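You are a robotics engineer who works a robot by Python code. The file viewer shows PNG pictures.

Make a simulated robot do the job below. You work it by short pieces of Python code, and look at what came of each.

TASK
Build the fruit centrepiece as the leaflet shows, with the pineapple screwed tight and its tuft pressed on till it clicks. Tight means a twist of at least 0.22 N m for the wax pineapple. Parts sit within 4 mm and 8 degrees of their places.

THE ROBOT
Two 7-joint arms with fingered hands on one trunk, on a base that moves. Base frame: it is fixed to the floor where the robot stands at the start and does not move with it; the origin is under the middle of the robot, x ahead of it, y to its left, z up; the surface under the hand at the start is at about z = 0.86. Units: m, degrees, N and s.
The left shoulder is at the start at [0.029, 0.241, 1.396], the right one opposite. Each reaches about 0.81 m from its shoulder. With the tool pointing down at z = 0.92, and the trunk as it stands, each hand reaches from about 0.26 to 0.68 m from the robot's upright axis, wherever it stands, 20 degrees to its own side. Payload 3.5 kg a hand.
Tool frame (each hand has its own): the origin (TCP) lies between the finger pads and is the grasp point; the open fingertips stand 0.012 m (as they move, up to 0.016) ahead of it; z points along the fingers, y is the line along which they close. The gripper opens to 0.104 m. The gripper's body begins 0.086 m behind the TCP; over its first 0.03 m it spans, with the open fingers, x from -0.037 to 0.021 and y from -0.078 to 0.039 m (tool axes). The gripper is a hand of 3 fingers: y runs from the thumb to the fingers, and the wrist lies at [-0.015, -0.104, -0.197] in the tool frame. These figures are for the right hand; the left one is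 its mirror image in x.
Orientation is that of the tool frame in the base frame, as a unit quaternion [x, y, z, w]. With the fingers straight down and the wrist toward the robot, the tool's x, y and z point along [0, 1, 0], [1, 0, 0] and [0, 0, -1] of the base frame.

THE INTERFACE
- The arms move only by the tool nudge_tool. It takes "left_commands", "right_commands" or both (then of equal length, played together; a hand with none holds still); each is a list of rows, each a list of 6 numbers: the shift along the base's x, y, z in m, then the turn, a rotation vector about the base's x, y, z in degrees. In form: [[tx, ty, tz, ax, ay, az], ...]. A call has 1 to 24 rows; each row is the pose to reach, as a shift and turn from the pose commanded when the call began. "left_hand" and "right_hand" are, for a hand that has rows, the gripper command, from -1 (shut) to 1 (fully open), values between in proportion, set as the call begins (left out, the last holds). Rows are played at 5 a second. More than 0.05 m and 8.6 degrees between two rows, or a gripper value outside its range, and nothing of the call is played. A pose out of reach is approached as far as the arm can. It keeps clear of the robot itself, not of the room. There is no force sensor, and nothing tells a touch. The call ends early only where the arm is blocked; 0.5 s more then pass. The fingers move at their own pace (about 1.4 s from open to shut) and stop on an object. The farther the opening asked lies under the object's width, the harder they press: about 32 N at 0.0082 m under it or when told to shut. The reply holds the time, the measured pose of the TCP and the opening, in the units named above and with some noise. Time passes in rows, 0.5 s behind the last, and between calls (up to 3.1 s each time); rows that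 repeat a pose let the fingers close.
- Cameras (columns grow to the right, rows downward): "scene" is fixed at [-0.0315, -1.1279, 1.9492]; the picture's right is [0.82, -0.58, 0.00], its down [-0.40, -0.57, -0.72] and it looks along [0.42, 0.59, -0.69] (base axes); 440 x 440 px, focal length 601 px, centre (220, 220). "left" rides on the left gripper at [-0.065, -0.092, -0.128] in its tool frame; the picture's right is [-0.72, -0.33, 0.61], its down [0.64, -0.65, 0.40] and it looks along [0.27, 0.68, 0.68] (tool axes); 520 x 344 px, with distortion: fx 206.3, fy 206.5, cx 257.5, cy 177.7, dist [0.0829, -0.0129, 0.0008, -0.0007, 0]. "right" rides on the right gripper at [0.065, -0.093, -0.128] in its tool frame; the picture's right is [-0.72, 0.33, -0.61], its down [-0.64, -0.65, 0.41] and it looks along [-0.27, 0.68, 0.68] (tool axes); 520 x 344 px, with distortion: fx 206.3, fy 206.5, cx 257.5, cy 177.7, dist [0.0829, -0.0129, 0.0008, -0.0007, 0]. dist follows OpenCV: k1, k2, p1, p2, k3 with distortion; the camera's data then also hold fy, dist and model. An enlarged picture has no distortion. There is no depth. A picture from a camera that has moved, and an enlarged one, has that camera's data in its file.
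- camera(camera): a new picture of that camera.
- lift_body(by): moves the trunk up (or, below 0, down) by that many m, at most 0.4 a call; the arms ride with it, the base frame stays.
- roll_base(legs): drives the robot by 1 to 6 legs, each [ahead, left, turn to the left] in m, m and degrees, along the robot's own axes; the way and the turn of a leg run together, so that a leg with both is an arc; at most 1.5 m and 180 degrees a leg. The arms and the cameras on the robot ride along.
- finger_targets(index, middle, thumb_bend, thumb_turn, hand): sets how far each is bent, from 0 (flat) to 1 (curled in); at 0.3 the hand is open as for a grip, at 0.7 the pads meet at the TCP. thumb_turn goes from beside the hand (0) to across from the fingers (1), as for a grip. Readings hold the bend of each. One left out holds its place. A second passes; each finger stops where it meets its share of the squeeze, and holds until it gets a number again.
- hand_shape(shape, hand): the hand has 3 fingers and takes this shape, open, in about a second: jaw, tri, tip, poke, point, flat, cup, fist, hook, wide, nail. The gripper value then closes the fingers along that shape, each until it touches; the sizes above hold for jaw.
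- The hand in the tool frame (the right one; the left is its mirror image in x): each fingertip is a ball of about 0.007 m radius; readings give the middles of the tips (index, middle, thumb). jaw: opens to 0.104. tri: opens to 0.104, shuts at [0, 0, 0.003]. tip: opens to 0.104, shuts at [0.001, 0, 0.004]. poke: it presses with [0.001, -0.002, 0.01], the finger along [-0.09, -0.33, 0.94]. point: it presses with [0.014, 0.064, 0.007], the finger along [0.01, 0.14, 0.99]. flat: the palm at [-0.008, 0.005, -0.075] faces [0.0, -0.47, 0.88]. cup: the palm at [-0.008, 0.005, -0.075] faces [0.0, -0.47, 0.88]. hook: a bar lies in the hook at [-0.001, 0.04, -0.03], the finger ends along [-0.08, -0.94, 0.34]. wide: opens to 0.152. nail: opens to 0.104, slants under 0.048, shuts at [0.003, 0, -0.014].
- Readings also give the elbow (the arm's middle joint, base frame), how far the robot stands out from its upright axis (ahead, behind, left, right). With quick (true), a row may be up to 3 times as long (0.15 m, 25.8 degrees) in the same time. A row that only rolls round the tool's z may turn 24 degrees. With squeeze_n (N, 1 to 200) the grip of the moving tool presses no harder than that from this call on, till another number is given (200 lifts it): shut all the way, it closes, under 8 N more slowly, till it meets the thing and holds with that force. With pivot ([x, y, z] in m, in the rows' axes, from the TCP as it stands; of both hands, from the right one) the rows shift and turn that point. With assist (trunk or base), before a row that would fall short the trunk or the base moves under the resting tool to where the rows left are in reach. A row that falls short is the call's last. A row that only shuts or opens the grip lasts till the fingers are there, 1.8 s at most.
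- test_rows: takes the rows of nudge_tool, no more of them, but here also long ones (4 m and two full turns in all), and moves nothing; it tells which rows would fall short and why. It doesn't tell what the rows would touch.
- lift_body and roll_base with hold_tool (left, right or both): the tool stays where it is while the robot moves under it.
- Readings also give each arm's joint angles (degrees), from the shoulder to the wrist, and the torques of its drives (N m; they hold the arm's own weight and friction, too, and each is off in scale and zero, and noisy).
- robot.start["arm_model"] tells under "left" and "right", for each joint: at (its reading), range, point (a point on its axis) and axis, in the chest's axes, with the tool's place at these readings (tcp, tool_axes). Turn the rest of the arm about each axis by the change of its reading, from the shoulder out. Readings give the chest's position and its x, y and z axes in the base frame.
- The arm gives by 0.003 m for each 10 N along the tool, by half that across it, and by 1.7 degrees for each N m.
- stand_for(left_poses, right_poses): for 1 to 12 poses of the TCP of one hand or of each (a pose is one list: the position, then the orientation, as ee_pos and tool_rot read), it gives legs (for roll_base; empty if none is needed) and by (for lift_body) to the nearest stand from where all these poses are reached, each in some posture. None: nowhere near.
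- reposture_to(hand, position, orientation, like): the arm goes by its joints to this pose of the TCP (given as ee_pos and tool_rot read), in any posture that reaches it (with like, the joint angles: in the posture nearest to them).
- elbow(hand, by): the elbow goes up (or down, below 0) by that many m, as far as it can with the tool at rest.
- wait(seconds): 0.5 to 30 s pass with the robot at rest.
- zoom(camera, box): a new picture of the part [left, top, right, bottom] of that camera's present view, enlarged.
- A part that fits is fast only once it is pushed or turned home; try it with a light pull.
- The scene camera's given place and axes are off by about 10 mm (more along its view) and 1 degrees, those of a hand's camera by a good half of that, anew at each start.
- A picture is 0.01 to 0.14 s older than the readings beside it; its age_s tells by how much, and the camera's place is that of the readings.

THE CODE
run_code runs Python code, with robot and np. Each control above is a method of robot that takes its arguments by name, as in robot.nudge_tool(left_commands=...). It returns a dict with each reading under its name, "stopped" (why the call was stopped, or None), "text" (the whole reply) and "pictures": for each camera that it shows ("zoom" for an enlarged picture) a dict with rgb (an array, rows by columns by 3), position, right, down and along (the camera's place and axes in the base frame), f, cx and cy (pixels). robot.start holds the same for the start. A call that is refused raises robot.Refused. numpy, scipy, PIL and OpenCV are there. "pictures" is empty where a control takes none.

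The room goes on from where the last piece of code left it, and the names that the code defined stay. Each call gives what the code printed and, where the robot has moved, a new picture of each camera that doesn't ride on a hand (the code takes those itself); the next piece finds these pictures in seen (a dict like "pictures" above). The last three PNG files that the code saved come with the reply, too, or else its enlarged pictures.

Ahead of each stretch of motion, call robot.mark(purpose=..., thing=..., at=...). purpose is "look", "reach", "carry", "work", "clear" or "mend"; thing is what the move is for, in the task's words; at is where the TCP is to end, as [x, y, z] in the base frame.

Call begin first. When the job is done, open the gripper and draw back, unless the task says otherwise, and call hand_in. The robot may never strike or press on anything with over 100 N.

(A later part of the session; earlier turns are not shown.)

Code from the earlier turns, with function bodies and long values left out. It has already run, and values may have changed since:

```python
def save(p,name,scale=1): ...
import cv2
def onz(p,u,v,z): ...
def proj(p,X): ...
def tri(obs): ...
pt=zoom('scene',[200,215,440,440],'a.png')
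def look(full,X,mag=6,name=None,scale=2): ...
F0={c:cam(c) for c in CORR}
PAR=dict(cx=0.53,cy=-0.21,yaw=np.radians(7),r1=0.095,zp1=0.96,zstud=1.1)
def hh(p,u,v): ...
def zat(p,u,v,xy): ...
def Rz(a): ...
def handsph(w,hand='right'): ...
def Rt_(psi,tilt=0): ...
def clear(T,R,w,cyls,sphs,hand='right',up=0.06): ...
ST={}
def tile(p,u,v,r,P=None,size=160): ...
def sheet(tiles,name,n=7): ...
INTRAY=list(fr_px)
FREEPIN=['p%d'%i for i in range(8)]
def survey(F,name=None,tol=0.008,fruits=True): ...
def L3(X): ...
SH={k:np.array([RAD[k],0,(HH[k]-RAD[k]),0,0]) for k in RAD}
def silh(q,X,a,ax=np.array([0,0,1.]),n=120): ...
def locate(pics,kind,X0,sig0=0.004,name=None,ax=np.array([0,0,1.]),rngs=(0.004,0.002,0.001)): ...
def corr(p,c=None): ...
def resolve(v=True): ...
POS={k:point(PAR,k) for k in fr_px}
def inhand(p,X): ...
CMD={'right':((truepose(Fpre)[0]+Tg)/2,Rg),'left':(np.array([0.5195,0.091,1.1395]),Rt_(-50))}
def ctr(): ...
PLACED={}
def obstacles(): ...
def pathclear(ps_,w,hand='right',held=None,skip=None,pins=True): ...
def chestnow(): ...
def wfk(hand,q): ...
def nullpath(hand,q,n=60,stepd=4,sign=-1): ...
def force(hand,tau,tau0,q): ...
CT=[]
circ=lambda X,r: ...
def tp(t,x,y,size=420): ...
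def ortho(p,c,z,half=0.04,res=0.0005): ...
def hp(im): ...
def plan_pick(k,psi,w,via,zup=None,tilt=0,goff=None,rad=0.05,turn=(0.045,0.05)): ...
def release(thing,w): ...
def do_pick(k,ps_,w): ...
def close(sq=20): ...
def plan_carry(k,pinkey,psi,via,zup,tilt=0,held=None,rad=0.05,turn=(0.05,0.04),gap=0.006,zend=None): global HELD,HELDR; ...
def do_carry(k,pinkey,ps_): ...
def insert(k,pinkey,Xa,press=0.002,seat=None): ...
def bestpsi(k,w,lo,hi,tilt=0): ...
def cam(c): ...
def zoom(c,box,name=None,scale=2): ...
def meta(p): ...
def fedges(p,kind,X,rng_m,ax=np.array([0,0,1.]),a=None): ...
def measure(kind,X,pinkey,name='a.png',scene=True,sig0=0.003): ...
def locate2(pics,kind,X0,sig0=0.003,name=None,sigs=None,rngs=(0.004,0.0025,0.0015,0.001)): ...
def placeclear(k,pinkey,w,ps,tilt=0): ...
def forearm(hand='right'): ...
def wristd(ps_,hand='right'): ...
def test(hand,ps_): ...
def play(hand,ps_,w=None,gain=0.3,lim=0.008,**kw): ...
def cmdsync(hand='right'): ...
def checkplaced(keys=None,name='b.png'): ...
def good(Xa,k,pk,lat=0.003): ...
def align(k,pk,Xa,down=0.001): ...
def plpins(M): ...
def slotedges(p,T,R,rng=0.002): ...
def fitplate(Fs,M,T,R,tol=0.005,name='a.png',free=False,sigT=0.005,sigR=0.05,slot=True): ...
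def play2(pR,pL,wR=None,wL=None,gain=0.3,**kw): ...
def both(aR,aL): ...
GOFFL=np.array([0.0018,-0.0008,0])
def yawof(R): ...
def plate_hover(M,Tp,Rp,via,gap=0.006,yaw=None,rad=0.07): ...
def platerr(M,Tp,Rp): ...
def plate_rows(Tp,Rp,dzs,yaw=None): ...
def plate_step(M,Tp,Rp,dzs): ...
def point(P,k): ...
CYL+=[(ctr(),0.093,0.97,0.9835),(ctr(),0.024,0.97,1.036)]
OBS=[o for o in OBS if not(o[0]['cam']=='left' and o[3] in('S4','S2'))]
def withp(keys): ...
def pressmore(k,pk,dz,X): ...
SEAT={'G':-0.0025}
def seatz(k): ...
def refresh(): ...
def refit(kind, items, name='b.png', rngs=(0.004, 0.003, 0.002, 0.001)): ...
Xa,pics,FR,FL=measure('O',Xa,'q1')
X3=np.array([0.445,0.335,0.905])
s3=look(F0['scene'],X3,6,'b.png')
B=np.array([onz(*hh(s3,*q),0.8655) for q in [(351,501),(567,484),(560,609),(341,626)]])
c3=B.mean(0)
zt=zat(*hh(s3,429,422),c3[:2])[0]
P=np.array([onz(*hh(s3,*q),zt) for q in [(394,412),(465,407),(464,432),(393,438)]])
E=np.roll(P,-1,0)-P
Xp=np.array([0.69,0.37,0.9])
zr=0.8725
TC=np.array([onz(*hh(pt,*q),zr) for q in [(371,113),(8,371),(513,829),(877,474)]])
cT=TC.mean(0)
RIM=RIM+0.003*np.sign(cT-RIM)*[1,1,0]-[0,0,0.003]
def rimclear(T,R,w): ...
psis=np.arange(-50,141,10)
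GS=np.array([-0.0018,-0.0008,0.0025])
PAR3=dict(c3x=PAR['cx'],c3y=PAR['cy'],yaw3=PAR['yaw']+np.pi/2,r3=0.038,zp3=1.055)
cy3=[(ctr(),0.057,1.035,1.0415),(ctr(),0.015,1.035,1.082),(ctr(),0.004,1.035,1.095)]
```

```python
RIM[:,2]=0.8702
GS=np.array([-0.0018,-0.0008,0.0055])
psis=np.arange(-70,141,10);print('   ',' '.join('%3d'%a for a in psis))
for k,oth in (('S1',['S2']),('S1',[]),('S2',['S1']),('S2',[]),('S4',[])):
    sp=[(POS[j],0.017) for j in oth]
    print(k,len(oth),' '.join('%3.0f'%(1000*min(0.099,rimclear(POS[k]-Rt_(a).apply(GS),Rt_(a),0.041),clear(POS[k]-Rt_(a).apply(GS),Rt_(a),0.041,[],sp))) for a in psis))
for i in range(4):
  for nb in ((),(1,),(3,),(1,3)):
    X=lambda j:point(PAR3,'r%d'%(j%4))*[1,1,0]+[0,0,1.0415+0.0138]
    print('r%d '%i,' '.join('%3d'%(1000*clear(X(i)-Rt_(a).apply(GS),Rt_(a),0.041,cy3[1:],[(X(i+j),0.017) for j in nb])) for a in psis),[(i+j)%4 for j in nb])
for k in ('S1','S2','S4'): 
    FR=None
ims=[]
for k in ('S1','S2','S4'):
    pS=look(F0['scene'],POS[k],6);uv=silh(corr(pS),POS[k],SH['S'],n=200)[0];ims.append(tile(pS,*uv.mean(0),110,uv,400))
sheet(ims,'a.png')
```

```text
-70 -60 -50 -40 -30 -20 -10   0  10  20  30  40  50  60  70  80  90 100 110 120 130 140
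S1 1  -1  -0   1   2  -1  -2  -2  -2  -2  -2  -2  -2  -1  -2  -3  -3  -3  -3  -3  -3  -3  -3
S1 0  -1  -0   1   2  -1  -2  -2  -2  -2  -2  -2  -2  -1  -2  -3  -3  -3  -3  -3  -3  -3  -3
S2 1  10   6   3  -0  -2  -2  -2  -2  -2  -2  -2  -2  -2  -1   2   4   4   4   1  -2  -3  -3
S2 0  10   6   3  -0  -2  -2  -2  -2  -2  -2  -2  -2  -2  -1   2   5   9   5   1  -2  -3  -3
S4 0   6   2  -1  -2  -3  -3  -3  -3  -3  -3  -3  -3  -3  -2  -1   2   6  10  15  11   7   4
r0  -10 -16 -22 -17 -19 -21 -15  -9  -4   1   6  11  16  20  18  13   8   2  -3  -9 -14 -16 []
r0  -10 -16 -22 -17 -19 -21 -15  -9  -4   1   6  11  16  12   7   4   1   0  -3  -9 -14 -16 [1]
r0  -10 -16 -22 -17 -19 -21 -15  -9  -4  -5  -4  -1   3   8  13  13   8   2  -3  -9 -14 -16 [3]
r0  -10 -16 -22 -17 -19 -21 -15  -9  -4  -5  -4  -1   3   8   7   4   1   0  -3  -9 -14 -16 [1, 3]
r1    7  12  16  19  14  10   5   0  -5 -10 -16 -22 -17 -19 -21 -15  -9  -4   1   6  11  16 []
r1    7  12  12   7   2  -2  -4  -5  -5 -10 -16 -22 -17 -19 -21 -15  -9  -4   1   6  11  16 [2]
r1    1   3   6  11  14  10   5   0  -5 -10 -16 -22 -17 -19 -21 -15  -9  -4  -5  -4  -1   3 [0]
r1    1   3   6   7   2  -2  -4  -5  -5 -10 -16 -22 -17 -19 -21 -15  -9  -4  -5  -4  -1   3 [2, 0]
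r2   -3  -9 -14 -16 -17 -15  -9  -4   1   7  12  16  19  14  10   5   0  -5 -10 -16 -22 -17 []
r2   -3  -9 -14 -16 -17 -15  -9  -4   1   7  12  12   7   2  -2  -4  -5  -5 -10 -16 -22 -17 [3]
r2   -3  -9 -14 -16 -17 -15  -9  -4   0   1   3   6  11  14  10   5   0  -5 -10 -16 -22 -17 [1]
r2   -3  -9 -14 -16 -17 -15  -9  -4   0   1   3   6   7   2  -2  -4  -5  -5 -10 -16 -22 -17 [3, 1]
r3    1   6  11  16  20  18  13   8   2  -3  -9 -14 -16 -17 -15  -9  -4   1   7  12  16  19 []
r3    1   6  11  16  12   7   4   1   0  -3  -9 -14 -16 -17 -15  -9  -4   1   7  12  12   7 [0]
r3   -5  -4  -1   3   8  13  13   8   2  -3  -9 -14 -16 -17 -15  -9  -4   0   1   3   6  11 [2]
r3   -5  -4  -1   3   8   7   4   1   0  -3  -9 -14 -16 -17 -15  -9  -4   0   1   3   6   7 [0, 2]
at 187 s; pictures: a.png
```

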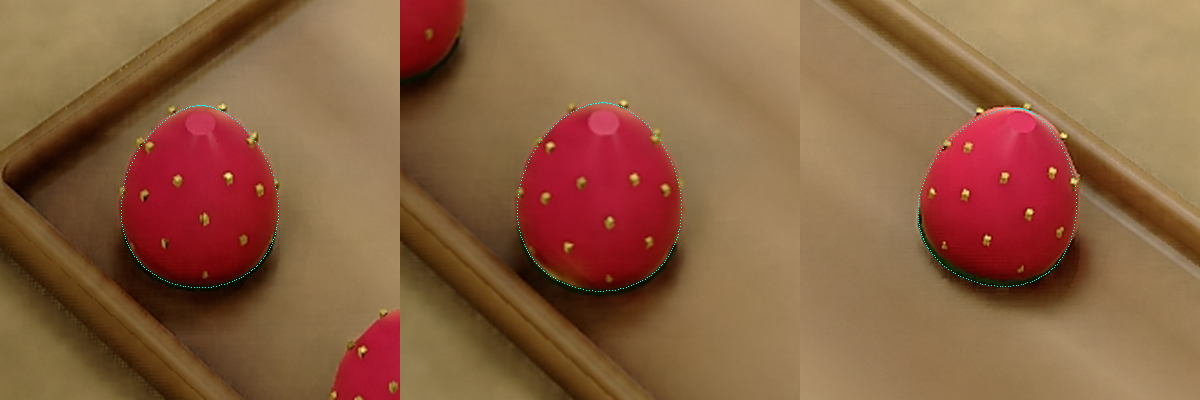

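```python
PL3=dict(r=0.038,zpin=-0.0264,n=4,a0=45,rim=0.056,H=0.046,hub=0.015)
T3,R3=np.array([0.4463,0.3432,0.9054]),Rz(153.4)
RgL=Rt_(0);TgL=T3-[0,0,0.006]-RgL.apply(GOFFL);T0=CMD['right'][0];G=POS['S3']
pR,pL=both((([[T0[0],T0[1],1.07],[0.49,-0.32,1.06],[G[0],G[1]+0.08,0.97],[G[0],G[1],0.945]],Rt_(50)),dict(turn=(0.12,0.01),first=0.02)),(([[TgL[0]+0.005,TgL[1]-0.02,1.0],[TgL[0],TgL[1],0.96],TgL],RgL),dict(turn=(0,0.07),first=0.03)))
print(len(pR),pathclear(pR,0.055))
if test('right',pR) and test('left',pL):
    robot.mark(purpose='reach',thing='top plate',at=L3(TgL));LEFTREF=None
    play2(pR,pL,wL=0.054)
    FL=cam('left');save(FL,'left.png',2)
    T3b,R3b=fitplate([FL,F0['scene']],PL3,T3,R3,free=True);print(PL3,CMD['left'][1].inv().apply(T3b-CMD['left'][0])*1000)
    checkplaced(['q1'])
```

```text
16 [0, 6, 17, 17, 18, 26, 41, 58, 82, 104, 98, 98, 71, 52, 46, 45]
right n=16 t=190.4 err [ 1.3 -0.9  0.2] deg [-0.36  0.01  0.01] w 0.0552 elb [ 0.24 -0.74  1.29] q [ 64  90 -92  87 135 -39 -76]
left n=16 t=190.4 err [-0.8 -0.2 -1.1] deg [0.16 0.16 0.08] w 0.0535 elb [0.11 0.33 1.24] q [ 23  81 -51  91  77 -23   3]
  plate [0.446  0.3414 0.907 ] yaw 153.37 lean [0.36 0.54] sd [0.45 0.94 0.75] [0.75 0.67 0.6 ] pins [('l', 0), ('l', 1), ('s', 0), ('s', 1)] slot [28, 28] cost 4.2 nuis [-0.1  0.3  0.9  0.  -0.1 -0.1]
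{'r': np.float64(0.03812397175318808), 'zpin': np.float64(-0.027148899954909822), 'n': 4, 'a0': 45, 'rim': 0.056, 'H': 0.046, 'hub': 0.015} [ 0.03455868 -0.86079544 -7.88509337]
q1 O2 [ 1.  -0.9  1. ] [77] [0.8 1.3 1.3]
at 190 s; pictures: scene, left.png, a.png, b.png
```

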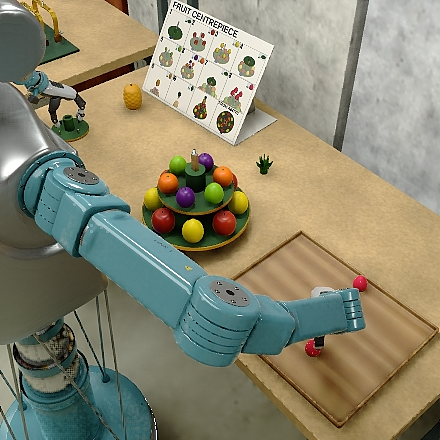

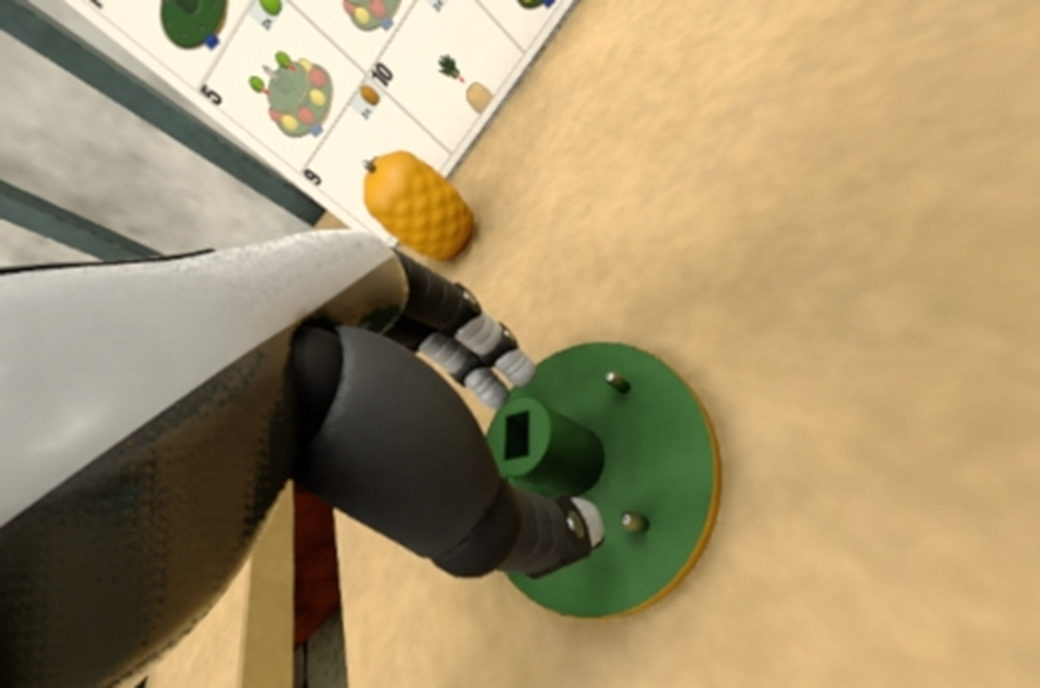

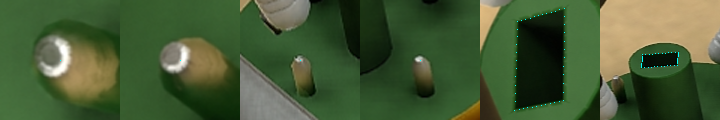

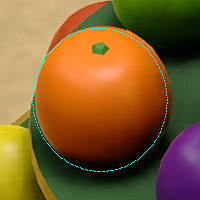

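```python
pineL=look(FL,np.array([0.69,0.375,0.9]),4.5,'b.png');pineS=look(F0['scene'],np.array([0.69,0.375,0.9]),6,'c.png')
play('left',[CMD['left']],w=0,squeeze_n=20,gain=0.1);print(ST['left_fingertips'])
FL=cam('left');T3c,R3c=fitplate([FL,F0['scene']],PL3,T3b,R3b)
PL3['H']=0.047
ps_,HT,HR=plate_hover(PL3,T3c,R3c,[[0.446,0.342,1.02],[0.5,0.06,1.165]],gap=0.007,rad=0.09)
print(len(ps_),test('left',ps_),[(p[0].round(3).tolist()) for p in ps_])
```

```text
left n=1 t=192.1 err [-0.6  0.1 -0.5] deg [0.11 0.11 0.06] w 0.023 elb [0.1  0.33 1.24] q [ 23  81 -51  91  77 -23   3] 
[[-0.0066, 0.0177, 0.0039], [0.0109, 0.0176, 0.0036], [-0.0011, -0.0195, 0.0028]]
  plate [0.4465 0.3418 0.9071] yaw 154.08 lean [0.7  0.56] sd [0.41 0.83 0.7 ] [0.64 0.67 0.56] pins [('l', 0), ('l', 1), ('s', 0), ('s', 1)] slot [28, 28] cost 4.4 nuis [ 0.2  0.3  0.9 -0.  -0.1 -0.1]
20 True [[0.447, 0.341, 0.911], [0.447, 0.342, 0.935], [0.447, 0.338, 0.968], [0.45, 0.324, 1.006], [0.454, 0.299, 1.036], [0.46, 0.266, 1.059], [0.467, 0.232, 1.077], [0.474, 0.196, 1.095], [0.481, 0.161, 1.113], [0.487, 0.126, 1.131], [0.494, 0.09, 1.145], [0.501, 0.052, 1.156], [0.508, 0.013, 1.162], [0.515, -0.027, 1.164], [0.521, -0.066, 1.164], [0.528, -0.105, 1.163], [0.535, -0.145, 1.162], [0.54, -0.178, 1.159], [0.544, -0.2, 1.152], [0.544, -0.203, 1.141]]
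at 192 s; pictures: scene, b.png, c.png, a.png
```

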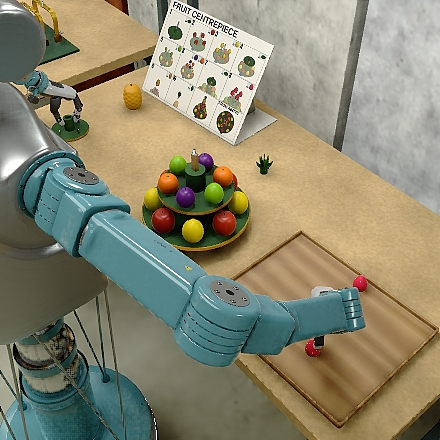

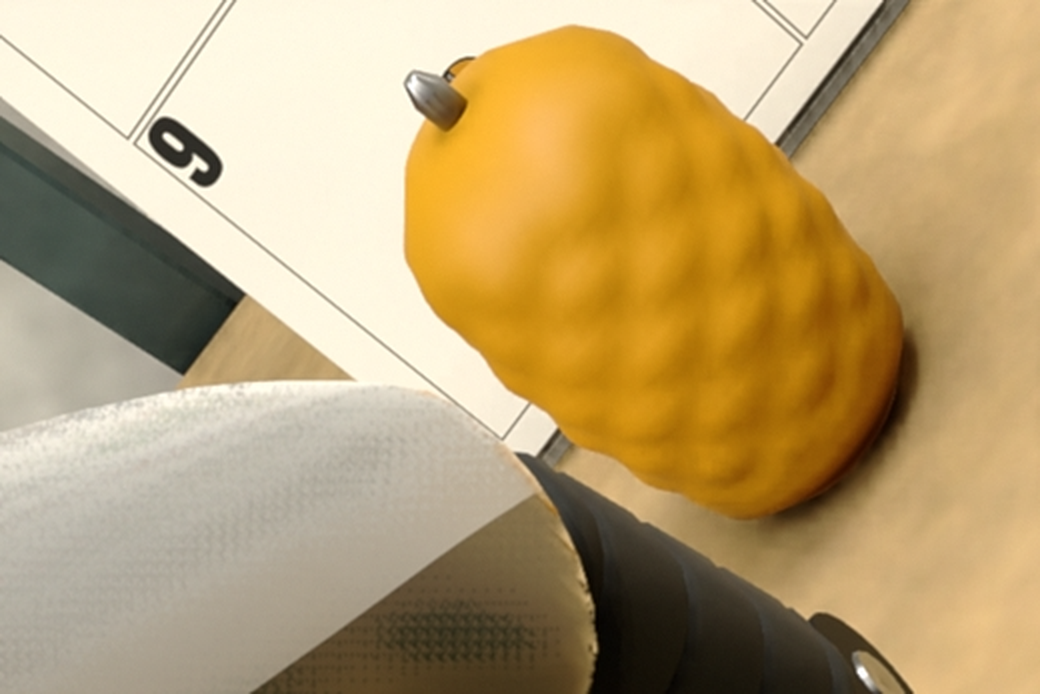

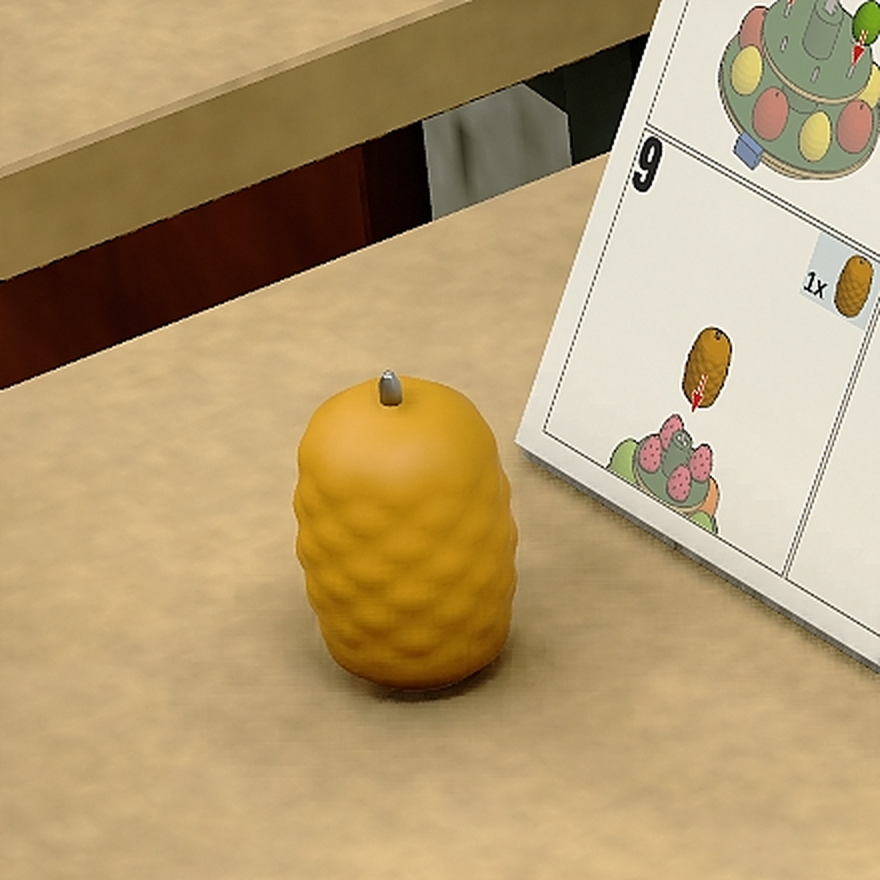

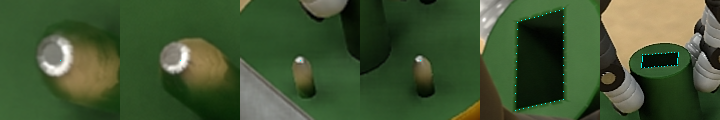

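```python
robot.mark(purpose='carry',thing='top plate',at=L3(ps_[-1][0]-[0,0,0.066]))
play('left',ps_);print(ST['left_fingertips'])
FL=cam('left');save(FL,'left.png',2);T,R=CMD['left']
Tp,Rp=fitplate([FL,F0['scene']],PL3,T+R.apply(HT),R*HR);platerr(PL3,Tp,Rp)
look(F0['scene'],Tp-[0,0,0.05],5,'b.png');
```

```text
left n=20 t=196.5 err [ 1.8  2.1 -0.7] deg [-0.02 -0.2  -0.05] w 0.0211 elb [0.38 0.11 1.21] q [ 73  12 -58 100  65 -82  11] 
[[-0.0049, 0.0154, 0.0031], [0.0125, 0.0161, 0.0039], [0.0006, -0.0196, 0.0029]]
  plate [ 0.5485 -0.1993  1.1486] yaw 96.12 lean [1.8  0.39] sd [0.47 0.59 0.57] [0.43 0.39 0.37] pins [('l', 0), ('l', 1), ('s', 0), ('s', 1), ('s', 2)] slot [24, 28] cost 8.5 nuis [ 0.2  0.2  0.3 -0.  -0.  -0.1]
  bottom rel stud [2.6 2.5 7. ] yaw err -1.47
at 197 s; pictures: scene, left.png, a.png, b.png
```

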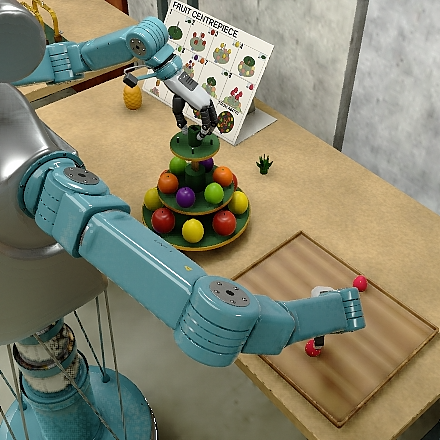

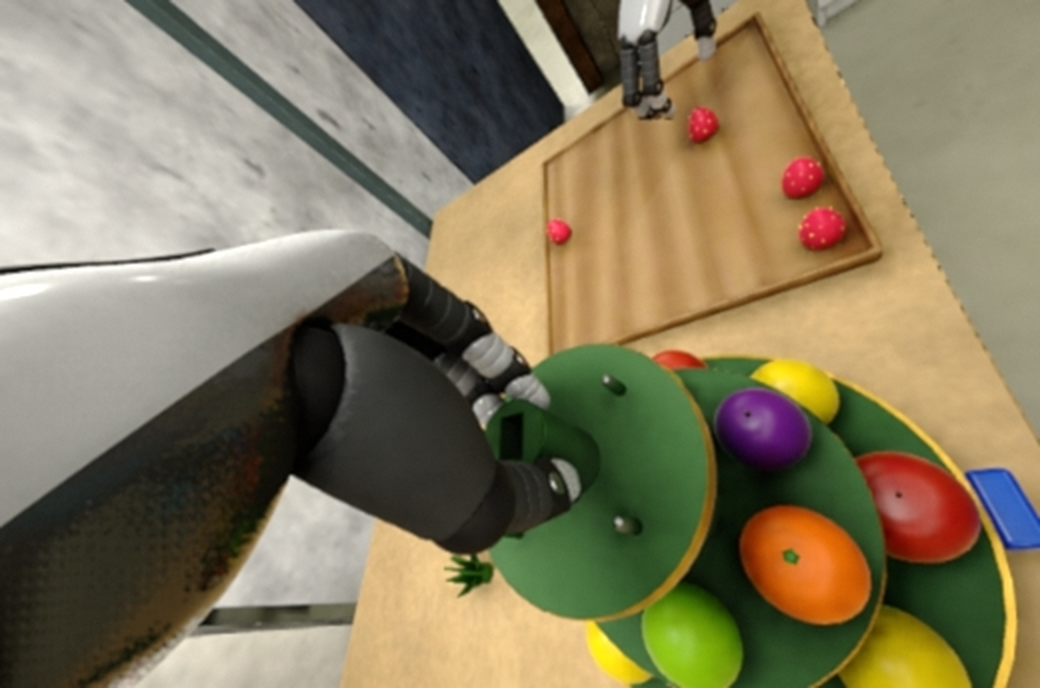

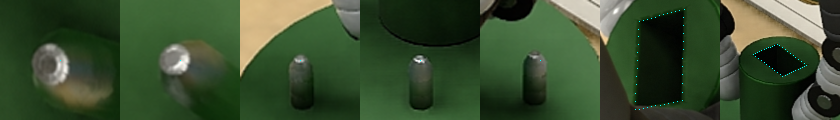

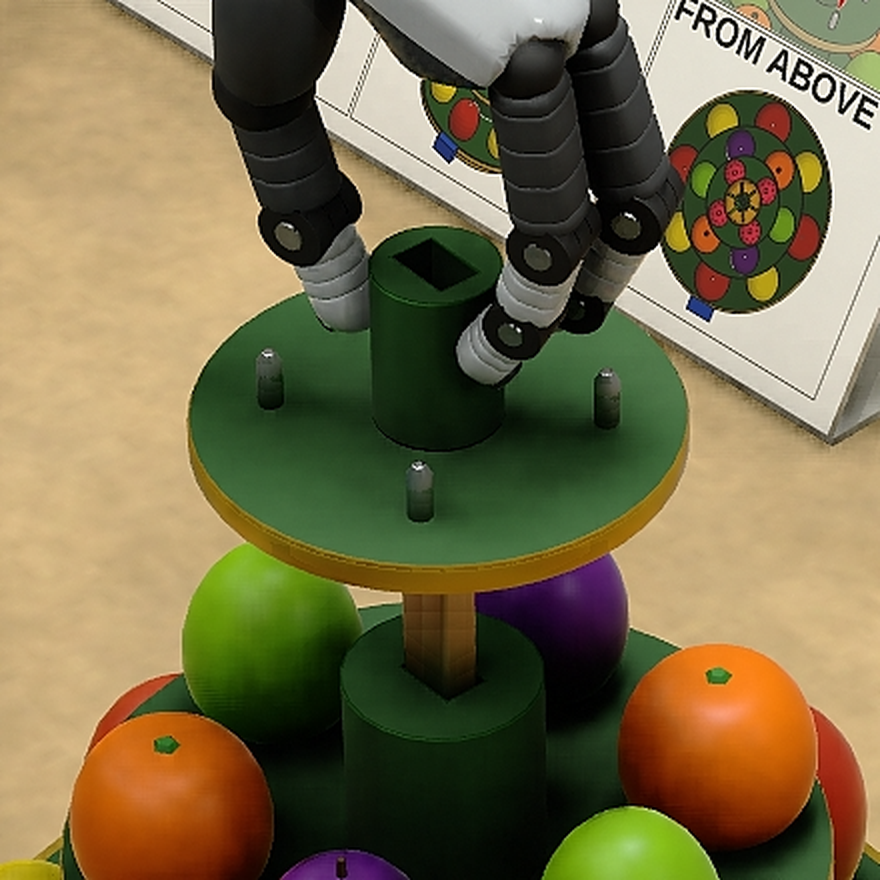

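```python
Tp,Rp=plate_step(PL3,Tp,Rp,[0.002,0.007,0.012])
e=Tp+Rp.apply([0,0,-PL3['H']])-point(PAR,'stud')
if np.linalg.norm(e[:2])<0.0025: Tp,Rp=plate_step(PL3,Tp,Rp,[0.002,0.005,0.009,0.013])
```

```text
left n=3 t=197.5 err [ 0.4 -0.4  0.7] deg [ 0.11 -0.1  -0.1 ] w 0.0211 elb [0.38 0.12 1.21] q [ 72  13 -60 102  60 -82  14] 
  force [-0.1  1.  -0.7] [[-0.0049, 0.0154, 0.0031], [0.0125, 0.0161, 0.0039], [0.0006, -0.0196, 0.0029]]
  plate [ 0.5442 -0.2026  1.1366] yaw 97.38 lean [-0.37  0.08] sd [0.54 0.69 0.7 ] [0.4  0.36 0.36] pins [('l', 0), ('l', 1), ('s', 0), ('s', 1), ('s', 2)] slot [23, 28] cost 6.0 nuis [ 0.8  0.2  1.3 -0.1 -0.  -0.1]
  bottom rel stud [ 0.  -0.5 -5. ] yaw err -0.22
left n=4 t=198.8 err [ 0.9 -2.  -1.3] deg [ 0.03 -0.11  0.05] w 0.0211 elb [0.38 0.12 1.2 ] q [ 70  13 -61 102  59 -81  14] 
  force [ 0.2 -1.   0.2] [[-0.0049, 0.0154, 0.0031], [0.0125, 0.0161, 0.0039], [0.0006, -0.0196, 0.0029]]
  plate [ 0.5438 -0.2032  1.1235] yaw 97.99 lean [-0.84 -0.9 ] sd [0.45 0.56 0.55] [0.41 0.36 0.36] pins [('l', 0), ('l', 1), ('s', 0), ('s', 1), ('s', 2)] slot [24, 28] cost 3.1 nuis [-0.2 -0.  -0.3  0.   0.   0. ]
  bottom rel stud [  0.1  -0.3 -18.1] yaw err 0.39
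at 199 s; pictures: scene, a.png
```

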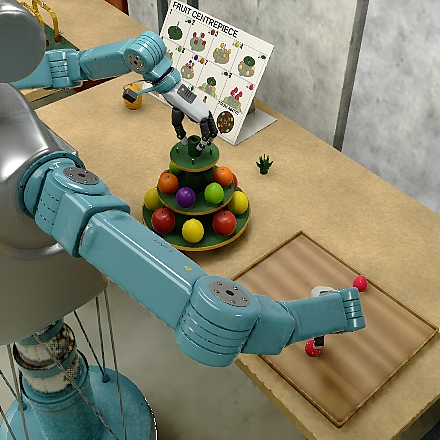

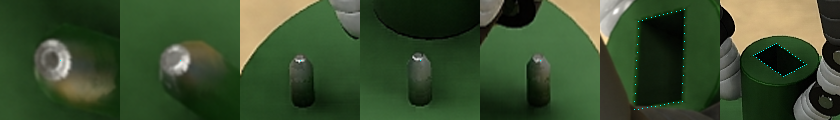

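```python
Tp,Rp=plate_step(PL3,Tp,Rp,[0.006,0.016,0.027,0.035,0.04,0.0435])
look(F0['scene'],Tp-[0,0,0.02],6,'b.png');
```

```text
left n=6 t=200.2 err [ 0.2 -0.6  2.2] deg [-0.07 -0.06  0.06] w 0.0213 elb [0.37 0.12 1.17] q [ 65  14 -62 101  57 -76  11] 
  force [ 1.7 -0.4  5.5] [[-0.0049, 0.0154, 0.0031], [0.0125, 0.0161, 0.0039], [0.0006, -0.0196, 0.0029]]
  plate [ 0.5444 -0.2022  1.0839] yaw 97.86 lean [1.2  0.19] sd [0.54 0.59 0.62] [0.47 0.57 0.4 ] pins [('l', 0), ('l', 1), ('s', 0), ('s', 1), ('s', 2), ('s', 3)] slot [9, 12] cost 24.4 nuis [ 1.  -0.   0.5 -0.1  0.  -0.1]
  bottom rel stud [ -1.1  -0.3 -57.7] yaw err 0.26
at 200 s; pictures: scene, a.png, b.png
```

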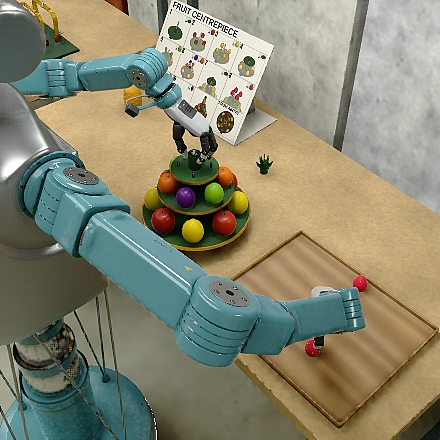

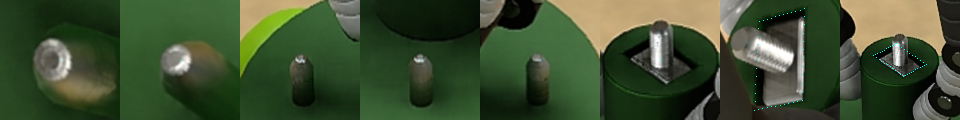

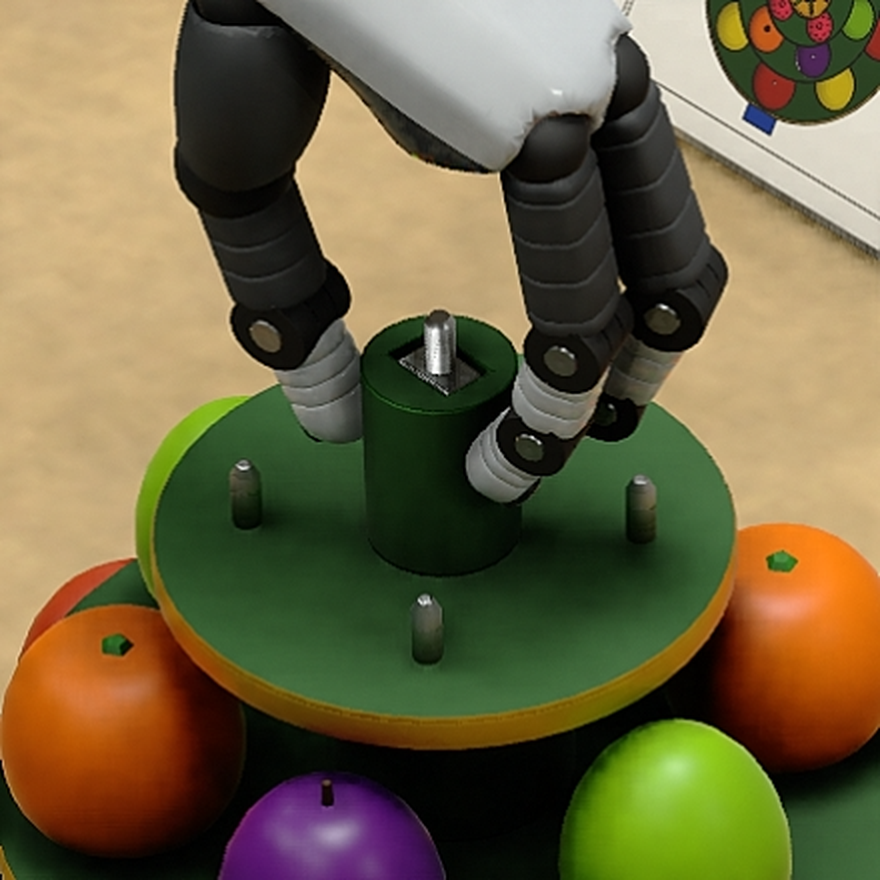

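```python
PAR.update(c3x=Tp[0],c3y=Tp[1],yaw3=np.radians(yawof(Rp)),r3=PL3['r'],zp3=Tp[2]+PL3['zpin'])
FREEPIN[:]=['r%d'%i for i in range(4)];CYL+=[(ctr(),0.057,1.036,1.043),(ctr(),0.015,1.036,1.0845)]
robot.mark(purpose='clear',thing='top plate',at=[0.52,0.09,1.18]);play('left',[CMD['left']],w=0.055,gain=0)
T0=CMD['left'][0];RgR=Rt_(50);GOFF=np.array([-0.002,-0.0008,0.004]);TgR=POS['S3']-RgR.apply(GOFF)
pR,pL=both((([TgR],RgR),dict()),(([[T0[0],T0[1],1.16],[0.52,0.09,1.18]],Rt_(-50)),dict(turn=(0.1,0),first=0.025,rad=0.04)))
print(len(pL),pathclear(pL,0.055,'left'))
if test('right',pR) and test('left',pL):
    play2(pR,pL,wR=0.045)
    FL=cam('left');LEFTREF={k:FL[k] for k in('position','right','down','along')};save(FL,'left.png',2)
    t=survey(FL,tol=0.004,fruits=False)+survey(F0['scene'],tol=0.003,fruits=False);resolve()
    FR=cam('right');p=look(FR,POS['S3'],4);res=locate([p],'S',POS['S3'],0.0015,name='a.png');print(((res[0]-POS['S3'])*1000).round(1),res[1],inhand(p,res[0])*1000)
    sheet(t,'b.png')
```

```text
left n=1 t=201.8 err [-0.3 -0.6  0. ] deg [0.01 0.08 0.06] w 0.0545 elb [0.37 0.12 1.17] q [ 65  14 -62 101  57 -76  11] 
11 [9, 15, 34, 51, 65, 92, 123, 153, 182, 206, 223]
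right n=11 t=204.4 err [-0.6 -1.   0.1] deg [-0.36  0.01  0.01] w 0.0452 elb [ 0.27 -0.73  1.26] q [ 57  83 -94  79 147 -33 -89]
left n=11 t=204.4 err [-0.2  1.8  2.3] deg [-0.11 -0.04  0.13] w 0.0544 elb [0.25 0.29 1.23] q [ 65  54 -36 107  90 -87 -13]
left ['r0', 'r1', 'r2', 'r3']
scene ['r0', 'r1', 'r2', 'r3']
cost 77.0400849437628 n 264
scene [ 1.1  7.7 16.8] [-0.51 -0.19 -0.67] sd [1.9 2.  2.2]
left [-5.5  1.6  9.3] [-0.25  0.28  0.5 ] sd [0.7 0.7 0.8]
right [ 6.9 -3.5 -8.1] [-0.77 -0.01  0.93] sd [0.5 0.5 0.7]
{'cx': (0.5445, 0.0004), 'cy': (-0.2022, 0.0004), 'yaw': (0.1326, 0.0014), 'r1': (0.1019, 0.0001), 'zp1': (0.9289, 0.0008), 'zstud': (1.0946, 0.0008), 'zA': (0.8897, 0.0012), 'zL': (0.8897, 0.0012), 'zG': (0.8882, 0.6946), 'zP': (0.8844, 0.0014), 'zO': (0.8826, 0.0015), 'zS': (0.8778, 0.0015), 'c2x': (0.5443, 0.0004), 'c2y': (-0.202, 0.0004), 'yaw2': (1.696, 0.0017), 'r2': (0.066, 0.0001), 'zp2': (1.0026, 0.0008), 'c3x': (0.5443, 0.0007), 'c3y': (-0.201, 0.001), 'yaw3': (1.6991, 0.0051), 'r3': (0.038, 0.0002), 'zp3': (1.0563, 0.0011)}
worst mm [('scene', 'r3', 1.8), ('left', 'q1', 1.7), ('left', 'q2', 1.4), ('left', 'q2', 1.3), ('left', 'q5', 1.3), ('left', 'fleft0', 1.3)] median 0.13
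[ 0.3 -0.5 -1.2] [70] [-1.98925806  0.89927746  5.23967888]
at 204 s; pictures: scene, left.png, a.png, b.png
```

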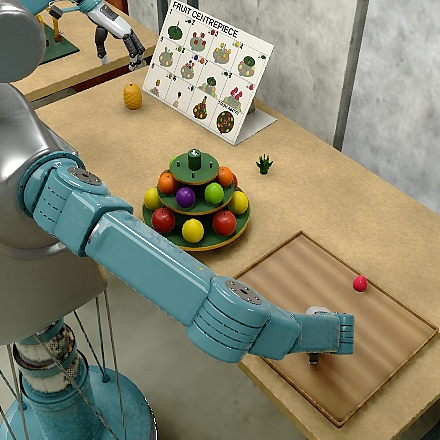

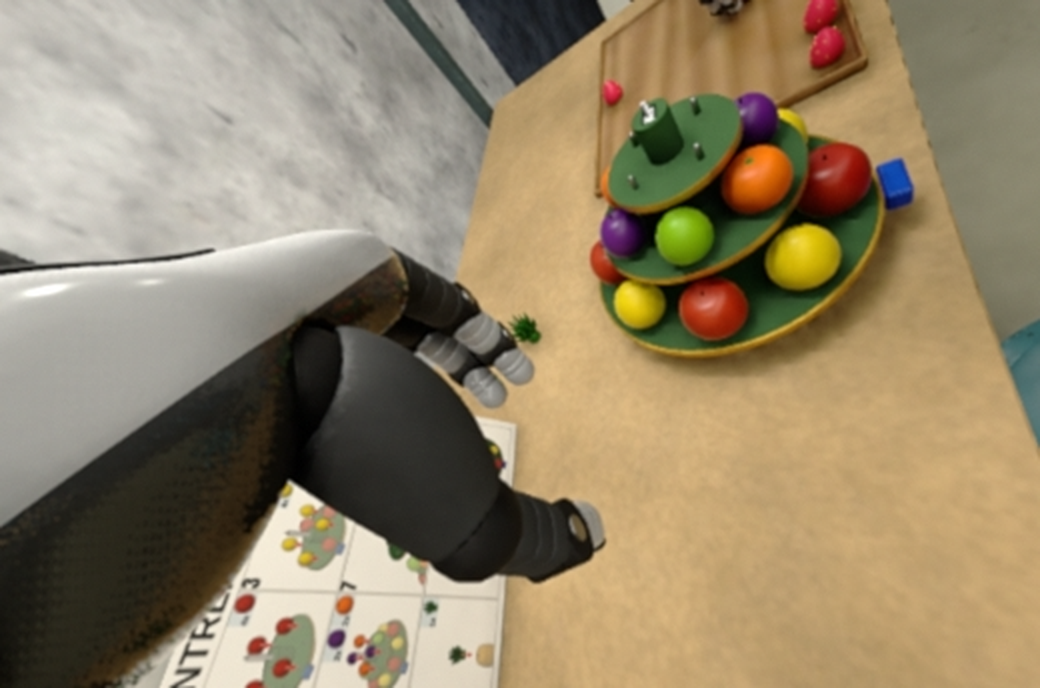

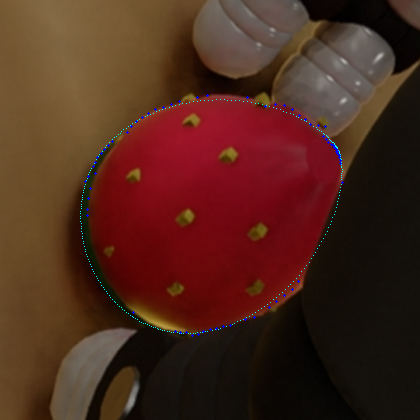

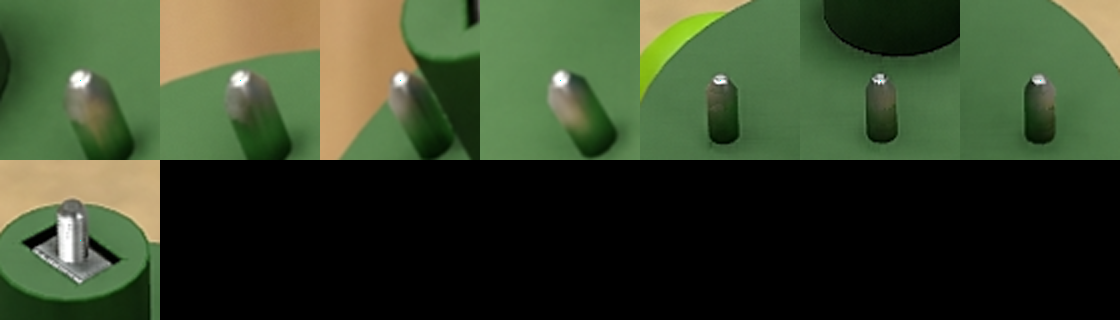

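```python
OBS=[o for o in OBS if not(o[0]['cam']=='scene' and o[3]=='r3')];resolve(False);print({k:round(float(PAR[k]),4) for k in ('c3x','c3y','yaw3','r3','zp3')})
SEAT['S']=-0.001
ps_=plan_carry('S3','r2',45,[[0.575,-0.38,1.105]],0.96,zend=1.105,rad=0.06,gap=0.001);print(wristd(ps_).round(3))
if test('right',ps_):
    close(12);Xa,pics,FR,FL=do_carry('S3','r2',ps_)
```

```text
{'c3x': 0.5445, 'c3y': -0.2013, 'yaw3': 1.6939, 'r3': 0.038, 'zp3': 1.0564}
carry S3 rows 16 clear [116, 122, 125, 128, 127, 130, 143, 153, 134, 113, 93, 68, 49, 26, 8, 2]
[0.477 0.465 0.444 0.42  0.397 0.378 0.363 0.351 0.343 0.339 0.338 0.34
 0.346 0.354 0.362 0.363]
right n=1 t=205.7 err [-0.4 -1.   0.3] deg [-0.25  0.01  0.01] w 0.0267 elb [ 0.27 -0.73  1.26] q [ 57  83 -94  79 147 -33 -89] 
  tips [[0.0059, 0.0187, 0.0036], [-0.0112, 0.0191, 0.0039], [-0.0003, -0.0225, 0.0033]]
right n=16 t=209.4 err [ 0.2 -0.9 -0.4] deg [ 0.26  0.02 -0.03] w 0.0253 elb [ 0.44 -0.58  1.26] q [ 82  40 -81 114  59 -65  41] 
  tips [[0.0059, 0.0187, 0.0036], [-0.01, 0.0193, 0.0045], [0.0004, -0.0217, 0.0032]]
  rel pin mm [ 0.4 -0.1 19. ] edges [30, 16, 30] mad 0.13 sd [0.41 0.4  0.38] nuis [-0.1, -0.1, -0.1, 0.0, 0.0, 0.0, -0.0, 0.0, 0.0, 0.0, 0.8, -0.0] inhand [-2.1 -0.4  3.7] lm ['lr0', 'lr1', 'lr3', 'rr0', 'rr1', 'rr3']
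at 209 s; pictures: scene, a.png
```

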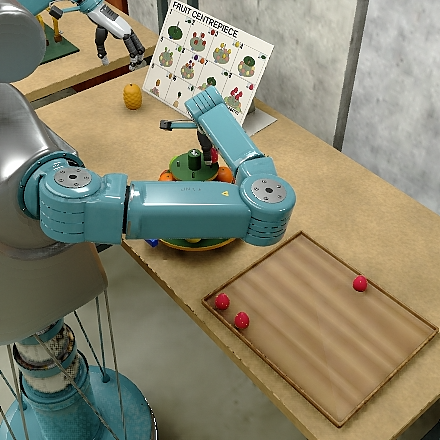

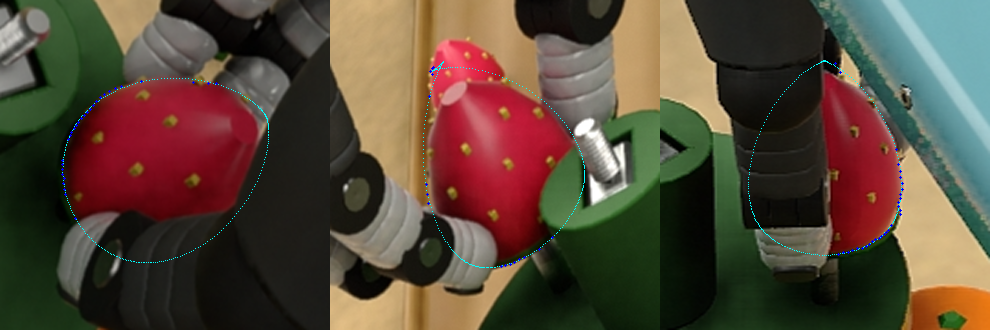

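```python
def axis_tiles(pics,X,hs,name='b.png',r=0.03,extra=None):
    tiles=[]
    for p in pics:
        q=corr(p);u,v=proj(q,X)[0];rr=int(r*p['f']/((X-q['position'])@q['along']));P=proj(q,X+np.outer(hs,[0,0,1]))
        t=tile(p,u,v,rr,None,330)
        for x_,y_ in (P-[u,v])*330/(2*rr)+164.5: cv2.circle(t,(int(round(x_)),int(round(y_))),1,(0,255,255),-1)
        tiles.append(t)
    return tiles
sS=look(F0['scene'],POS['S2'],6)
sheet(axis_tiles(pics[:2],Xa,np.arange(-0.033,0.026,0.003))+axis_tiles([pics[2]],Xa,np.arange(-0.033,0.026,0.003))+axis_tiles([sS],POS['S2'],np.arange(0,0.026,0.003)),'b.png',4)
```

```text
at 209 s; pictures: b.png
```

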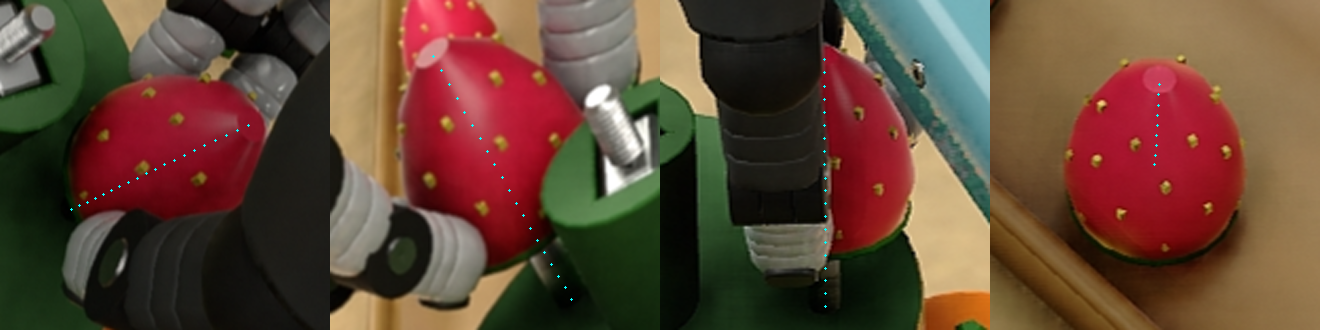

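```python
_fedges=fedges
def fedges(p,kind,X,rng_m,ax=np.array([0,0,1.]),a=None):
    N,nz,r,Qe,m=_fedges(p,kind,X,rng_m,ax,a)
    if kind=='S':
        ok=nz<0.62;return N[ok],nz[ok],r[ok],Qe[ok],m
    return N,nz,r,Qe,m
def insert(k,pinkey,Xa,press=0.002,seat=None):
    pin=point(PAR,pinkey);seat=seatz(k) if seat is None else seat;d=pin-Xa;T,R=CMD['right'];tau0=ST['right_joint torques'];dz=Xa[2]-pin[2]-seat+press
    zs=[0.002,0.006]+list(np.linspace(0.006,dz,4)[1:])
    play('right',[(T+[d[0],d[1],-z],R) for z in zs],gain=0);f=force('right',ST['right_joint torques'],tau0,ST['right_joint angles']);print('  force',f,'tips',ST['right_fingertips'])
    X,pics,FR,FL=measure(k[0],pin+[0,0,seat],pinkey,scene=True,sig0=0.002);e=X-point(PAR,pinkey)-[0,0,seat]
    sheet(axis_tiles(pics,X,np.arange(-0.015,0.026,0.003)),'b.png')
    ok=np.linalg.norm(e[:2])<0.002 and e[2]<0.0015;print('  seat err',(e*1000).round(1),ok)
    if ok: PLACED[pinkey]=(k,pin+[0,0,seat])
    return ok
if insert('S3','r2',Xa,press=0.002):
    release('strawberry',0.042)
    ps_=plan_pick('S2',88,0.042,[[0.56,-0.36,1.07]],zup=1.11,rad=0.05,goff=GS,turn=(0.07,0.06));print(test('right',ps_),wristd(ps_).round(3),rimclear(*ps_[-1],0.042))
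```

```text
right n=5 t=211.0 err [0.9 1.2 2. ] deg [ 0.07  0.06 -0.13] w 0.0254 elb [ 0.44 -0.58  1.25] q [ 81  40 -84 114  57 -63  42] 
  force [ 0.  -1.4  4.8] tips [[0.0055, 0.0178, 0.0047], [-0.01, 0.0193, 0.0045], [0.0004, -0.0217, 0.0032]]
  rel pin mm [-0.1  0.1 -0.9] edges [29, 17, 22] mad 0.16 sd [0.34 0.38 0.42] nuis [-0.4, 0.0, -0.3, 0.0, -0.0, 0.0, 0.1, 0.0, 0.0, 0.0, -0.4, 0.0] inhand [-2.  -0.6  1.5] lm ['lr0', 'lr1', 'lr3', 'rr0', 'rr1', 'rr3']
  seat err [-0.1  0.1  0.1] True
right n=1 t=212.2 err [ 0.2  0.5 -0.6] deg [ 0.05  0.31 -0.02] w 0.0416 elb [ 0.44 -0.58  1.25] q [ 80  40 -84 114  57 -63  42] 
pick S2 rows 14 clear [1, 2, 7, 12, 27, 51, 61, 78, 99, 87, 60, 29, 7, 1]
True [0.365 0.363 0.353 0.343 0.341 0.341 0.339 0.339 0.343 0.35  0.365 0.384
 0.398 0.407] 0.008088681687278339
at 212 s; pictures: scene, a.png, b.png
```

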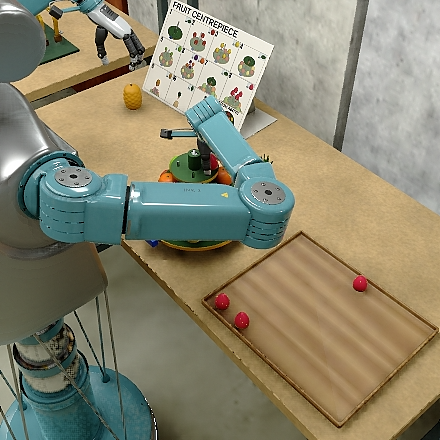

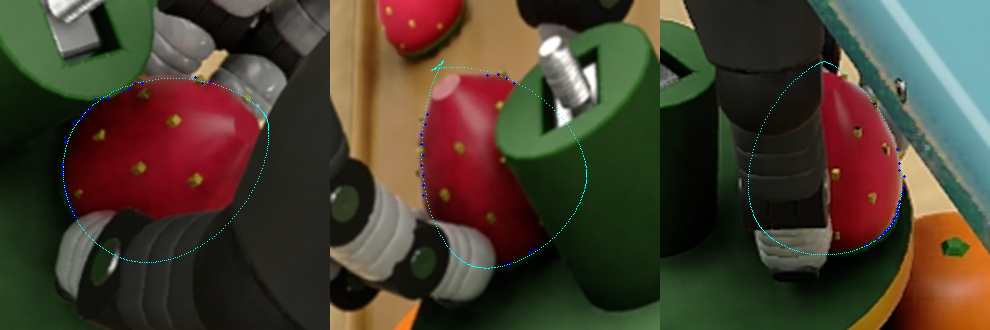

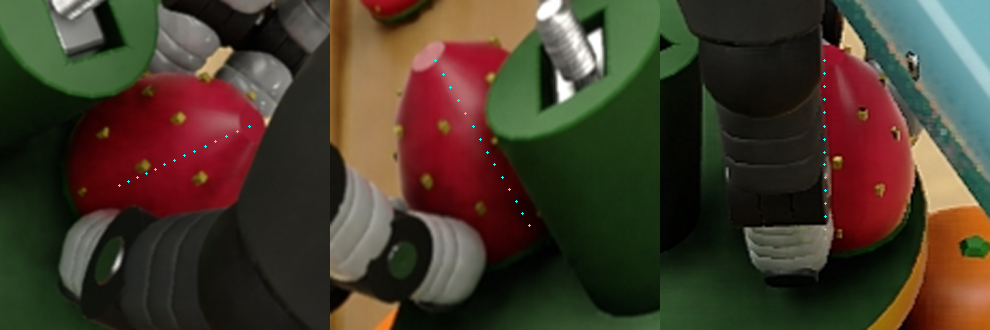

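```python
p=do_pick('S2',ps_,None)
ps_=plan_carry('S2','r0',60,[[0.5,-0.39,1.07],[0.485,-0.27,1.11]],0.95,zend=1.11,rad=0.06,gap=0.001);print(test('right',ps_),wristd(ps_).round(3))
```

```text
right n=13 t=215.2 err [-0.3  1.1 -1.7] deg [-0.11  0.23 -0.18] w 0.0431 elb [ 0.27 -0.73  1.26] q [ 51  82 -88 103 121 -40 -88] 
  pre-grasp: located-POS [-0.9  0.5 -1.7] [29] inhand(cam frame) [-2.5 -1.3  4.8] rel CMD [-1.9 -1.1  5. ]
carry S2 rows 14 clear [10, 23, 40, 63, 86, 103, 89, 73, 56, 40, 19, 12, 7, 2]
True [0.398 0.384 0.364 0.346 0.332 0.322 0.312 0.302 0.293 0.295 0.309 0.329
 0.343 0.345]
at 215 s; pictures: scene, a.png
```

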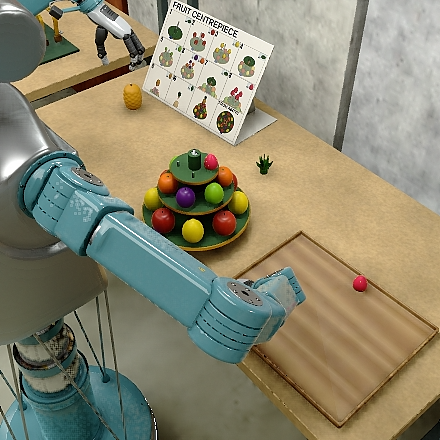

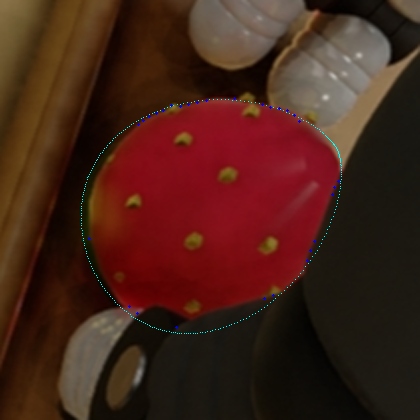

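```python
ps_=plan_carry('S2','r0',60,[[0.495,-0.39,1.075],[0.475,-0.25,1.12]],0.95,zend=1.118,rad=0.05,gap=0.001)
if test('right',ps_):
    close(12);Xa,pics,FR,FL=do_carry('S2','r0',ps_);sheet(axis_tiles(pics,Xa,np.arange(-0.033,0.026,0.003)),'b.png')
```

```text
carry S2 rows 14 clear [10, 23, 42, 66, 90, 105, 93, 75, 60, 47, 29, 18, 8, 2]
right n=1 t=216.5 err [ 0.2  0.8 -1. ] deg [-0.19  0.16 -0.12] w 0.0272 elb [ 0.27 -0.73  1.26] q [ 52  82 -88 103 121 -40 -88] 
  tips [[0.006, 0.0196, 0.0043], [-0.0113, 0.0218, 0.0039], [-0.0002, -0.0211, 0.0034]]
right n=14 t=219.8 err [-0.5  1.1  0.2] deg [ 0.11 -0.03 -0.02] w 0.0257 elb [ 0.46 -0.55  1.26] q [ 83  34 -83 119  62 -64  36] 
  tips [[0.0062, 0.0192, 0.0036], [-0.0113, 0.0195, 0.0041], [-0.0002, -0.0211, 0.0034]]
  rel pin mm [ 1.8  0.3 20. ] edges [35, 42, 48] mad 0.16 sd [0.3  0.37 0.36] nuis [0.4, 0.9, 0.6, -0.1, -0.0, -0.0, 0.1, -0.2, -0.1, 0.0, -0.3, 0.0] inhand [-3.7 -0.3  4. ] lm ['lr3', 'rr1']
at 220 s; pictures: scene, a.png, b.png
```

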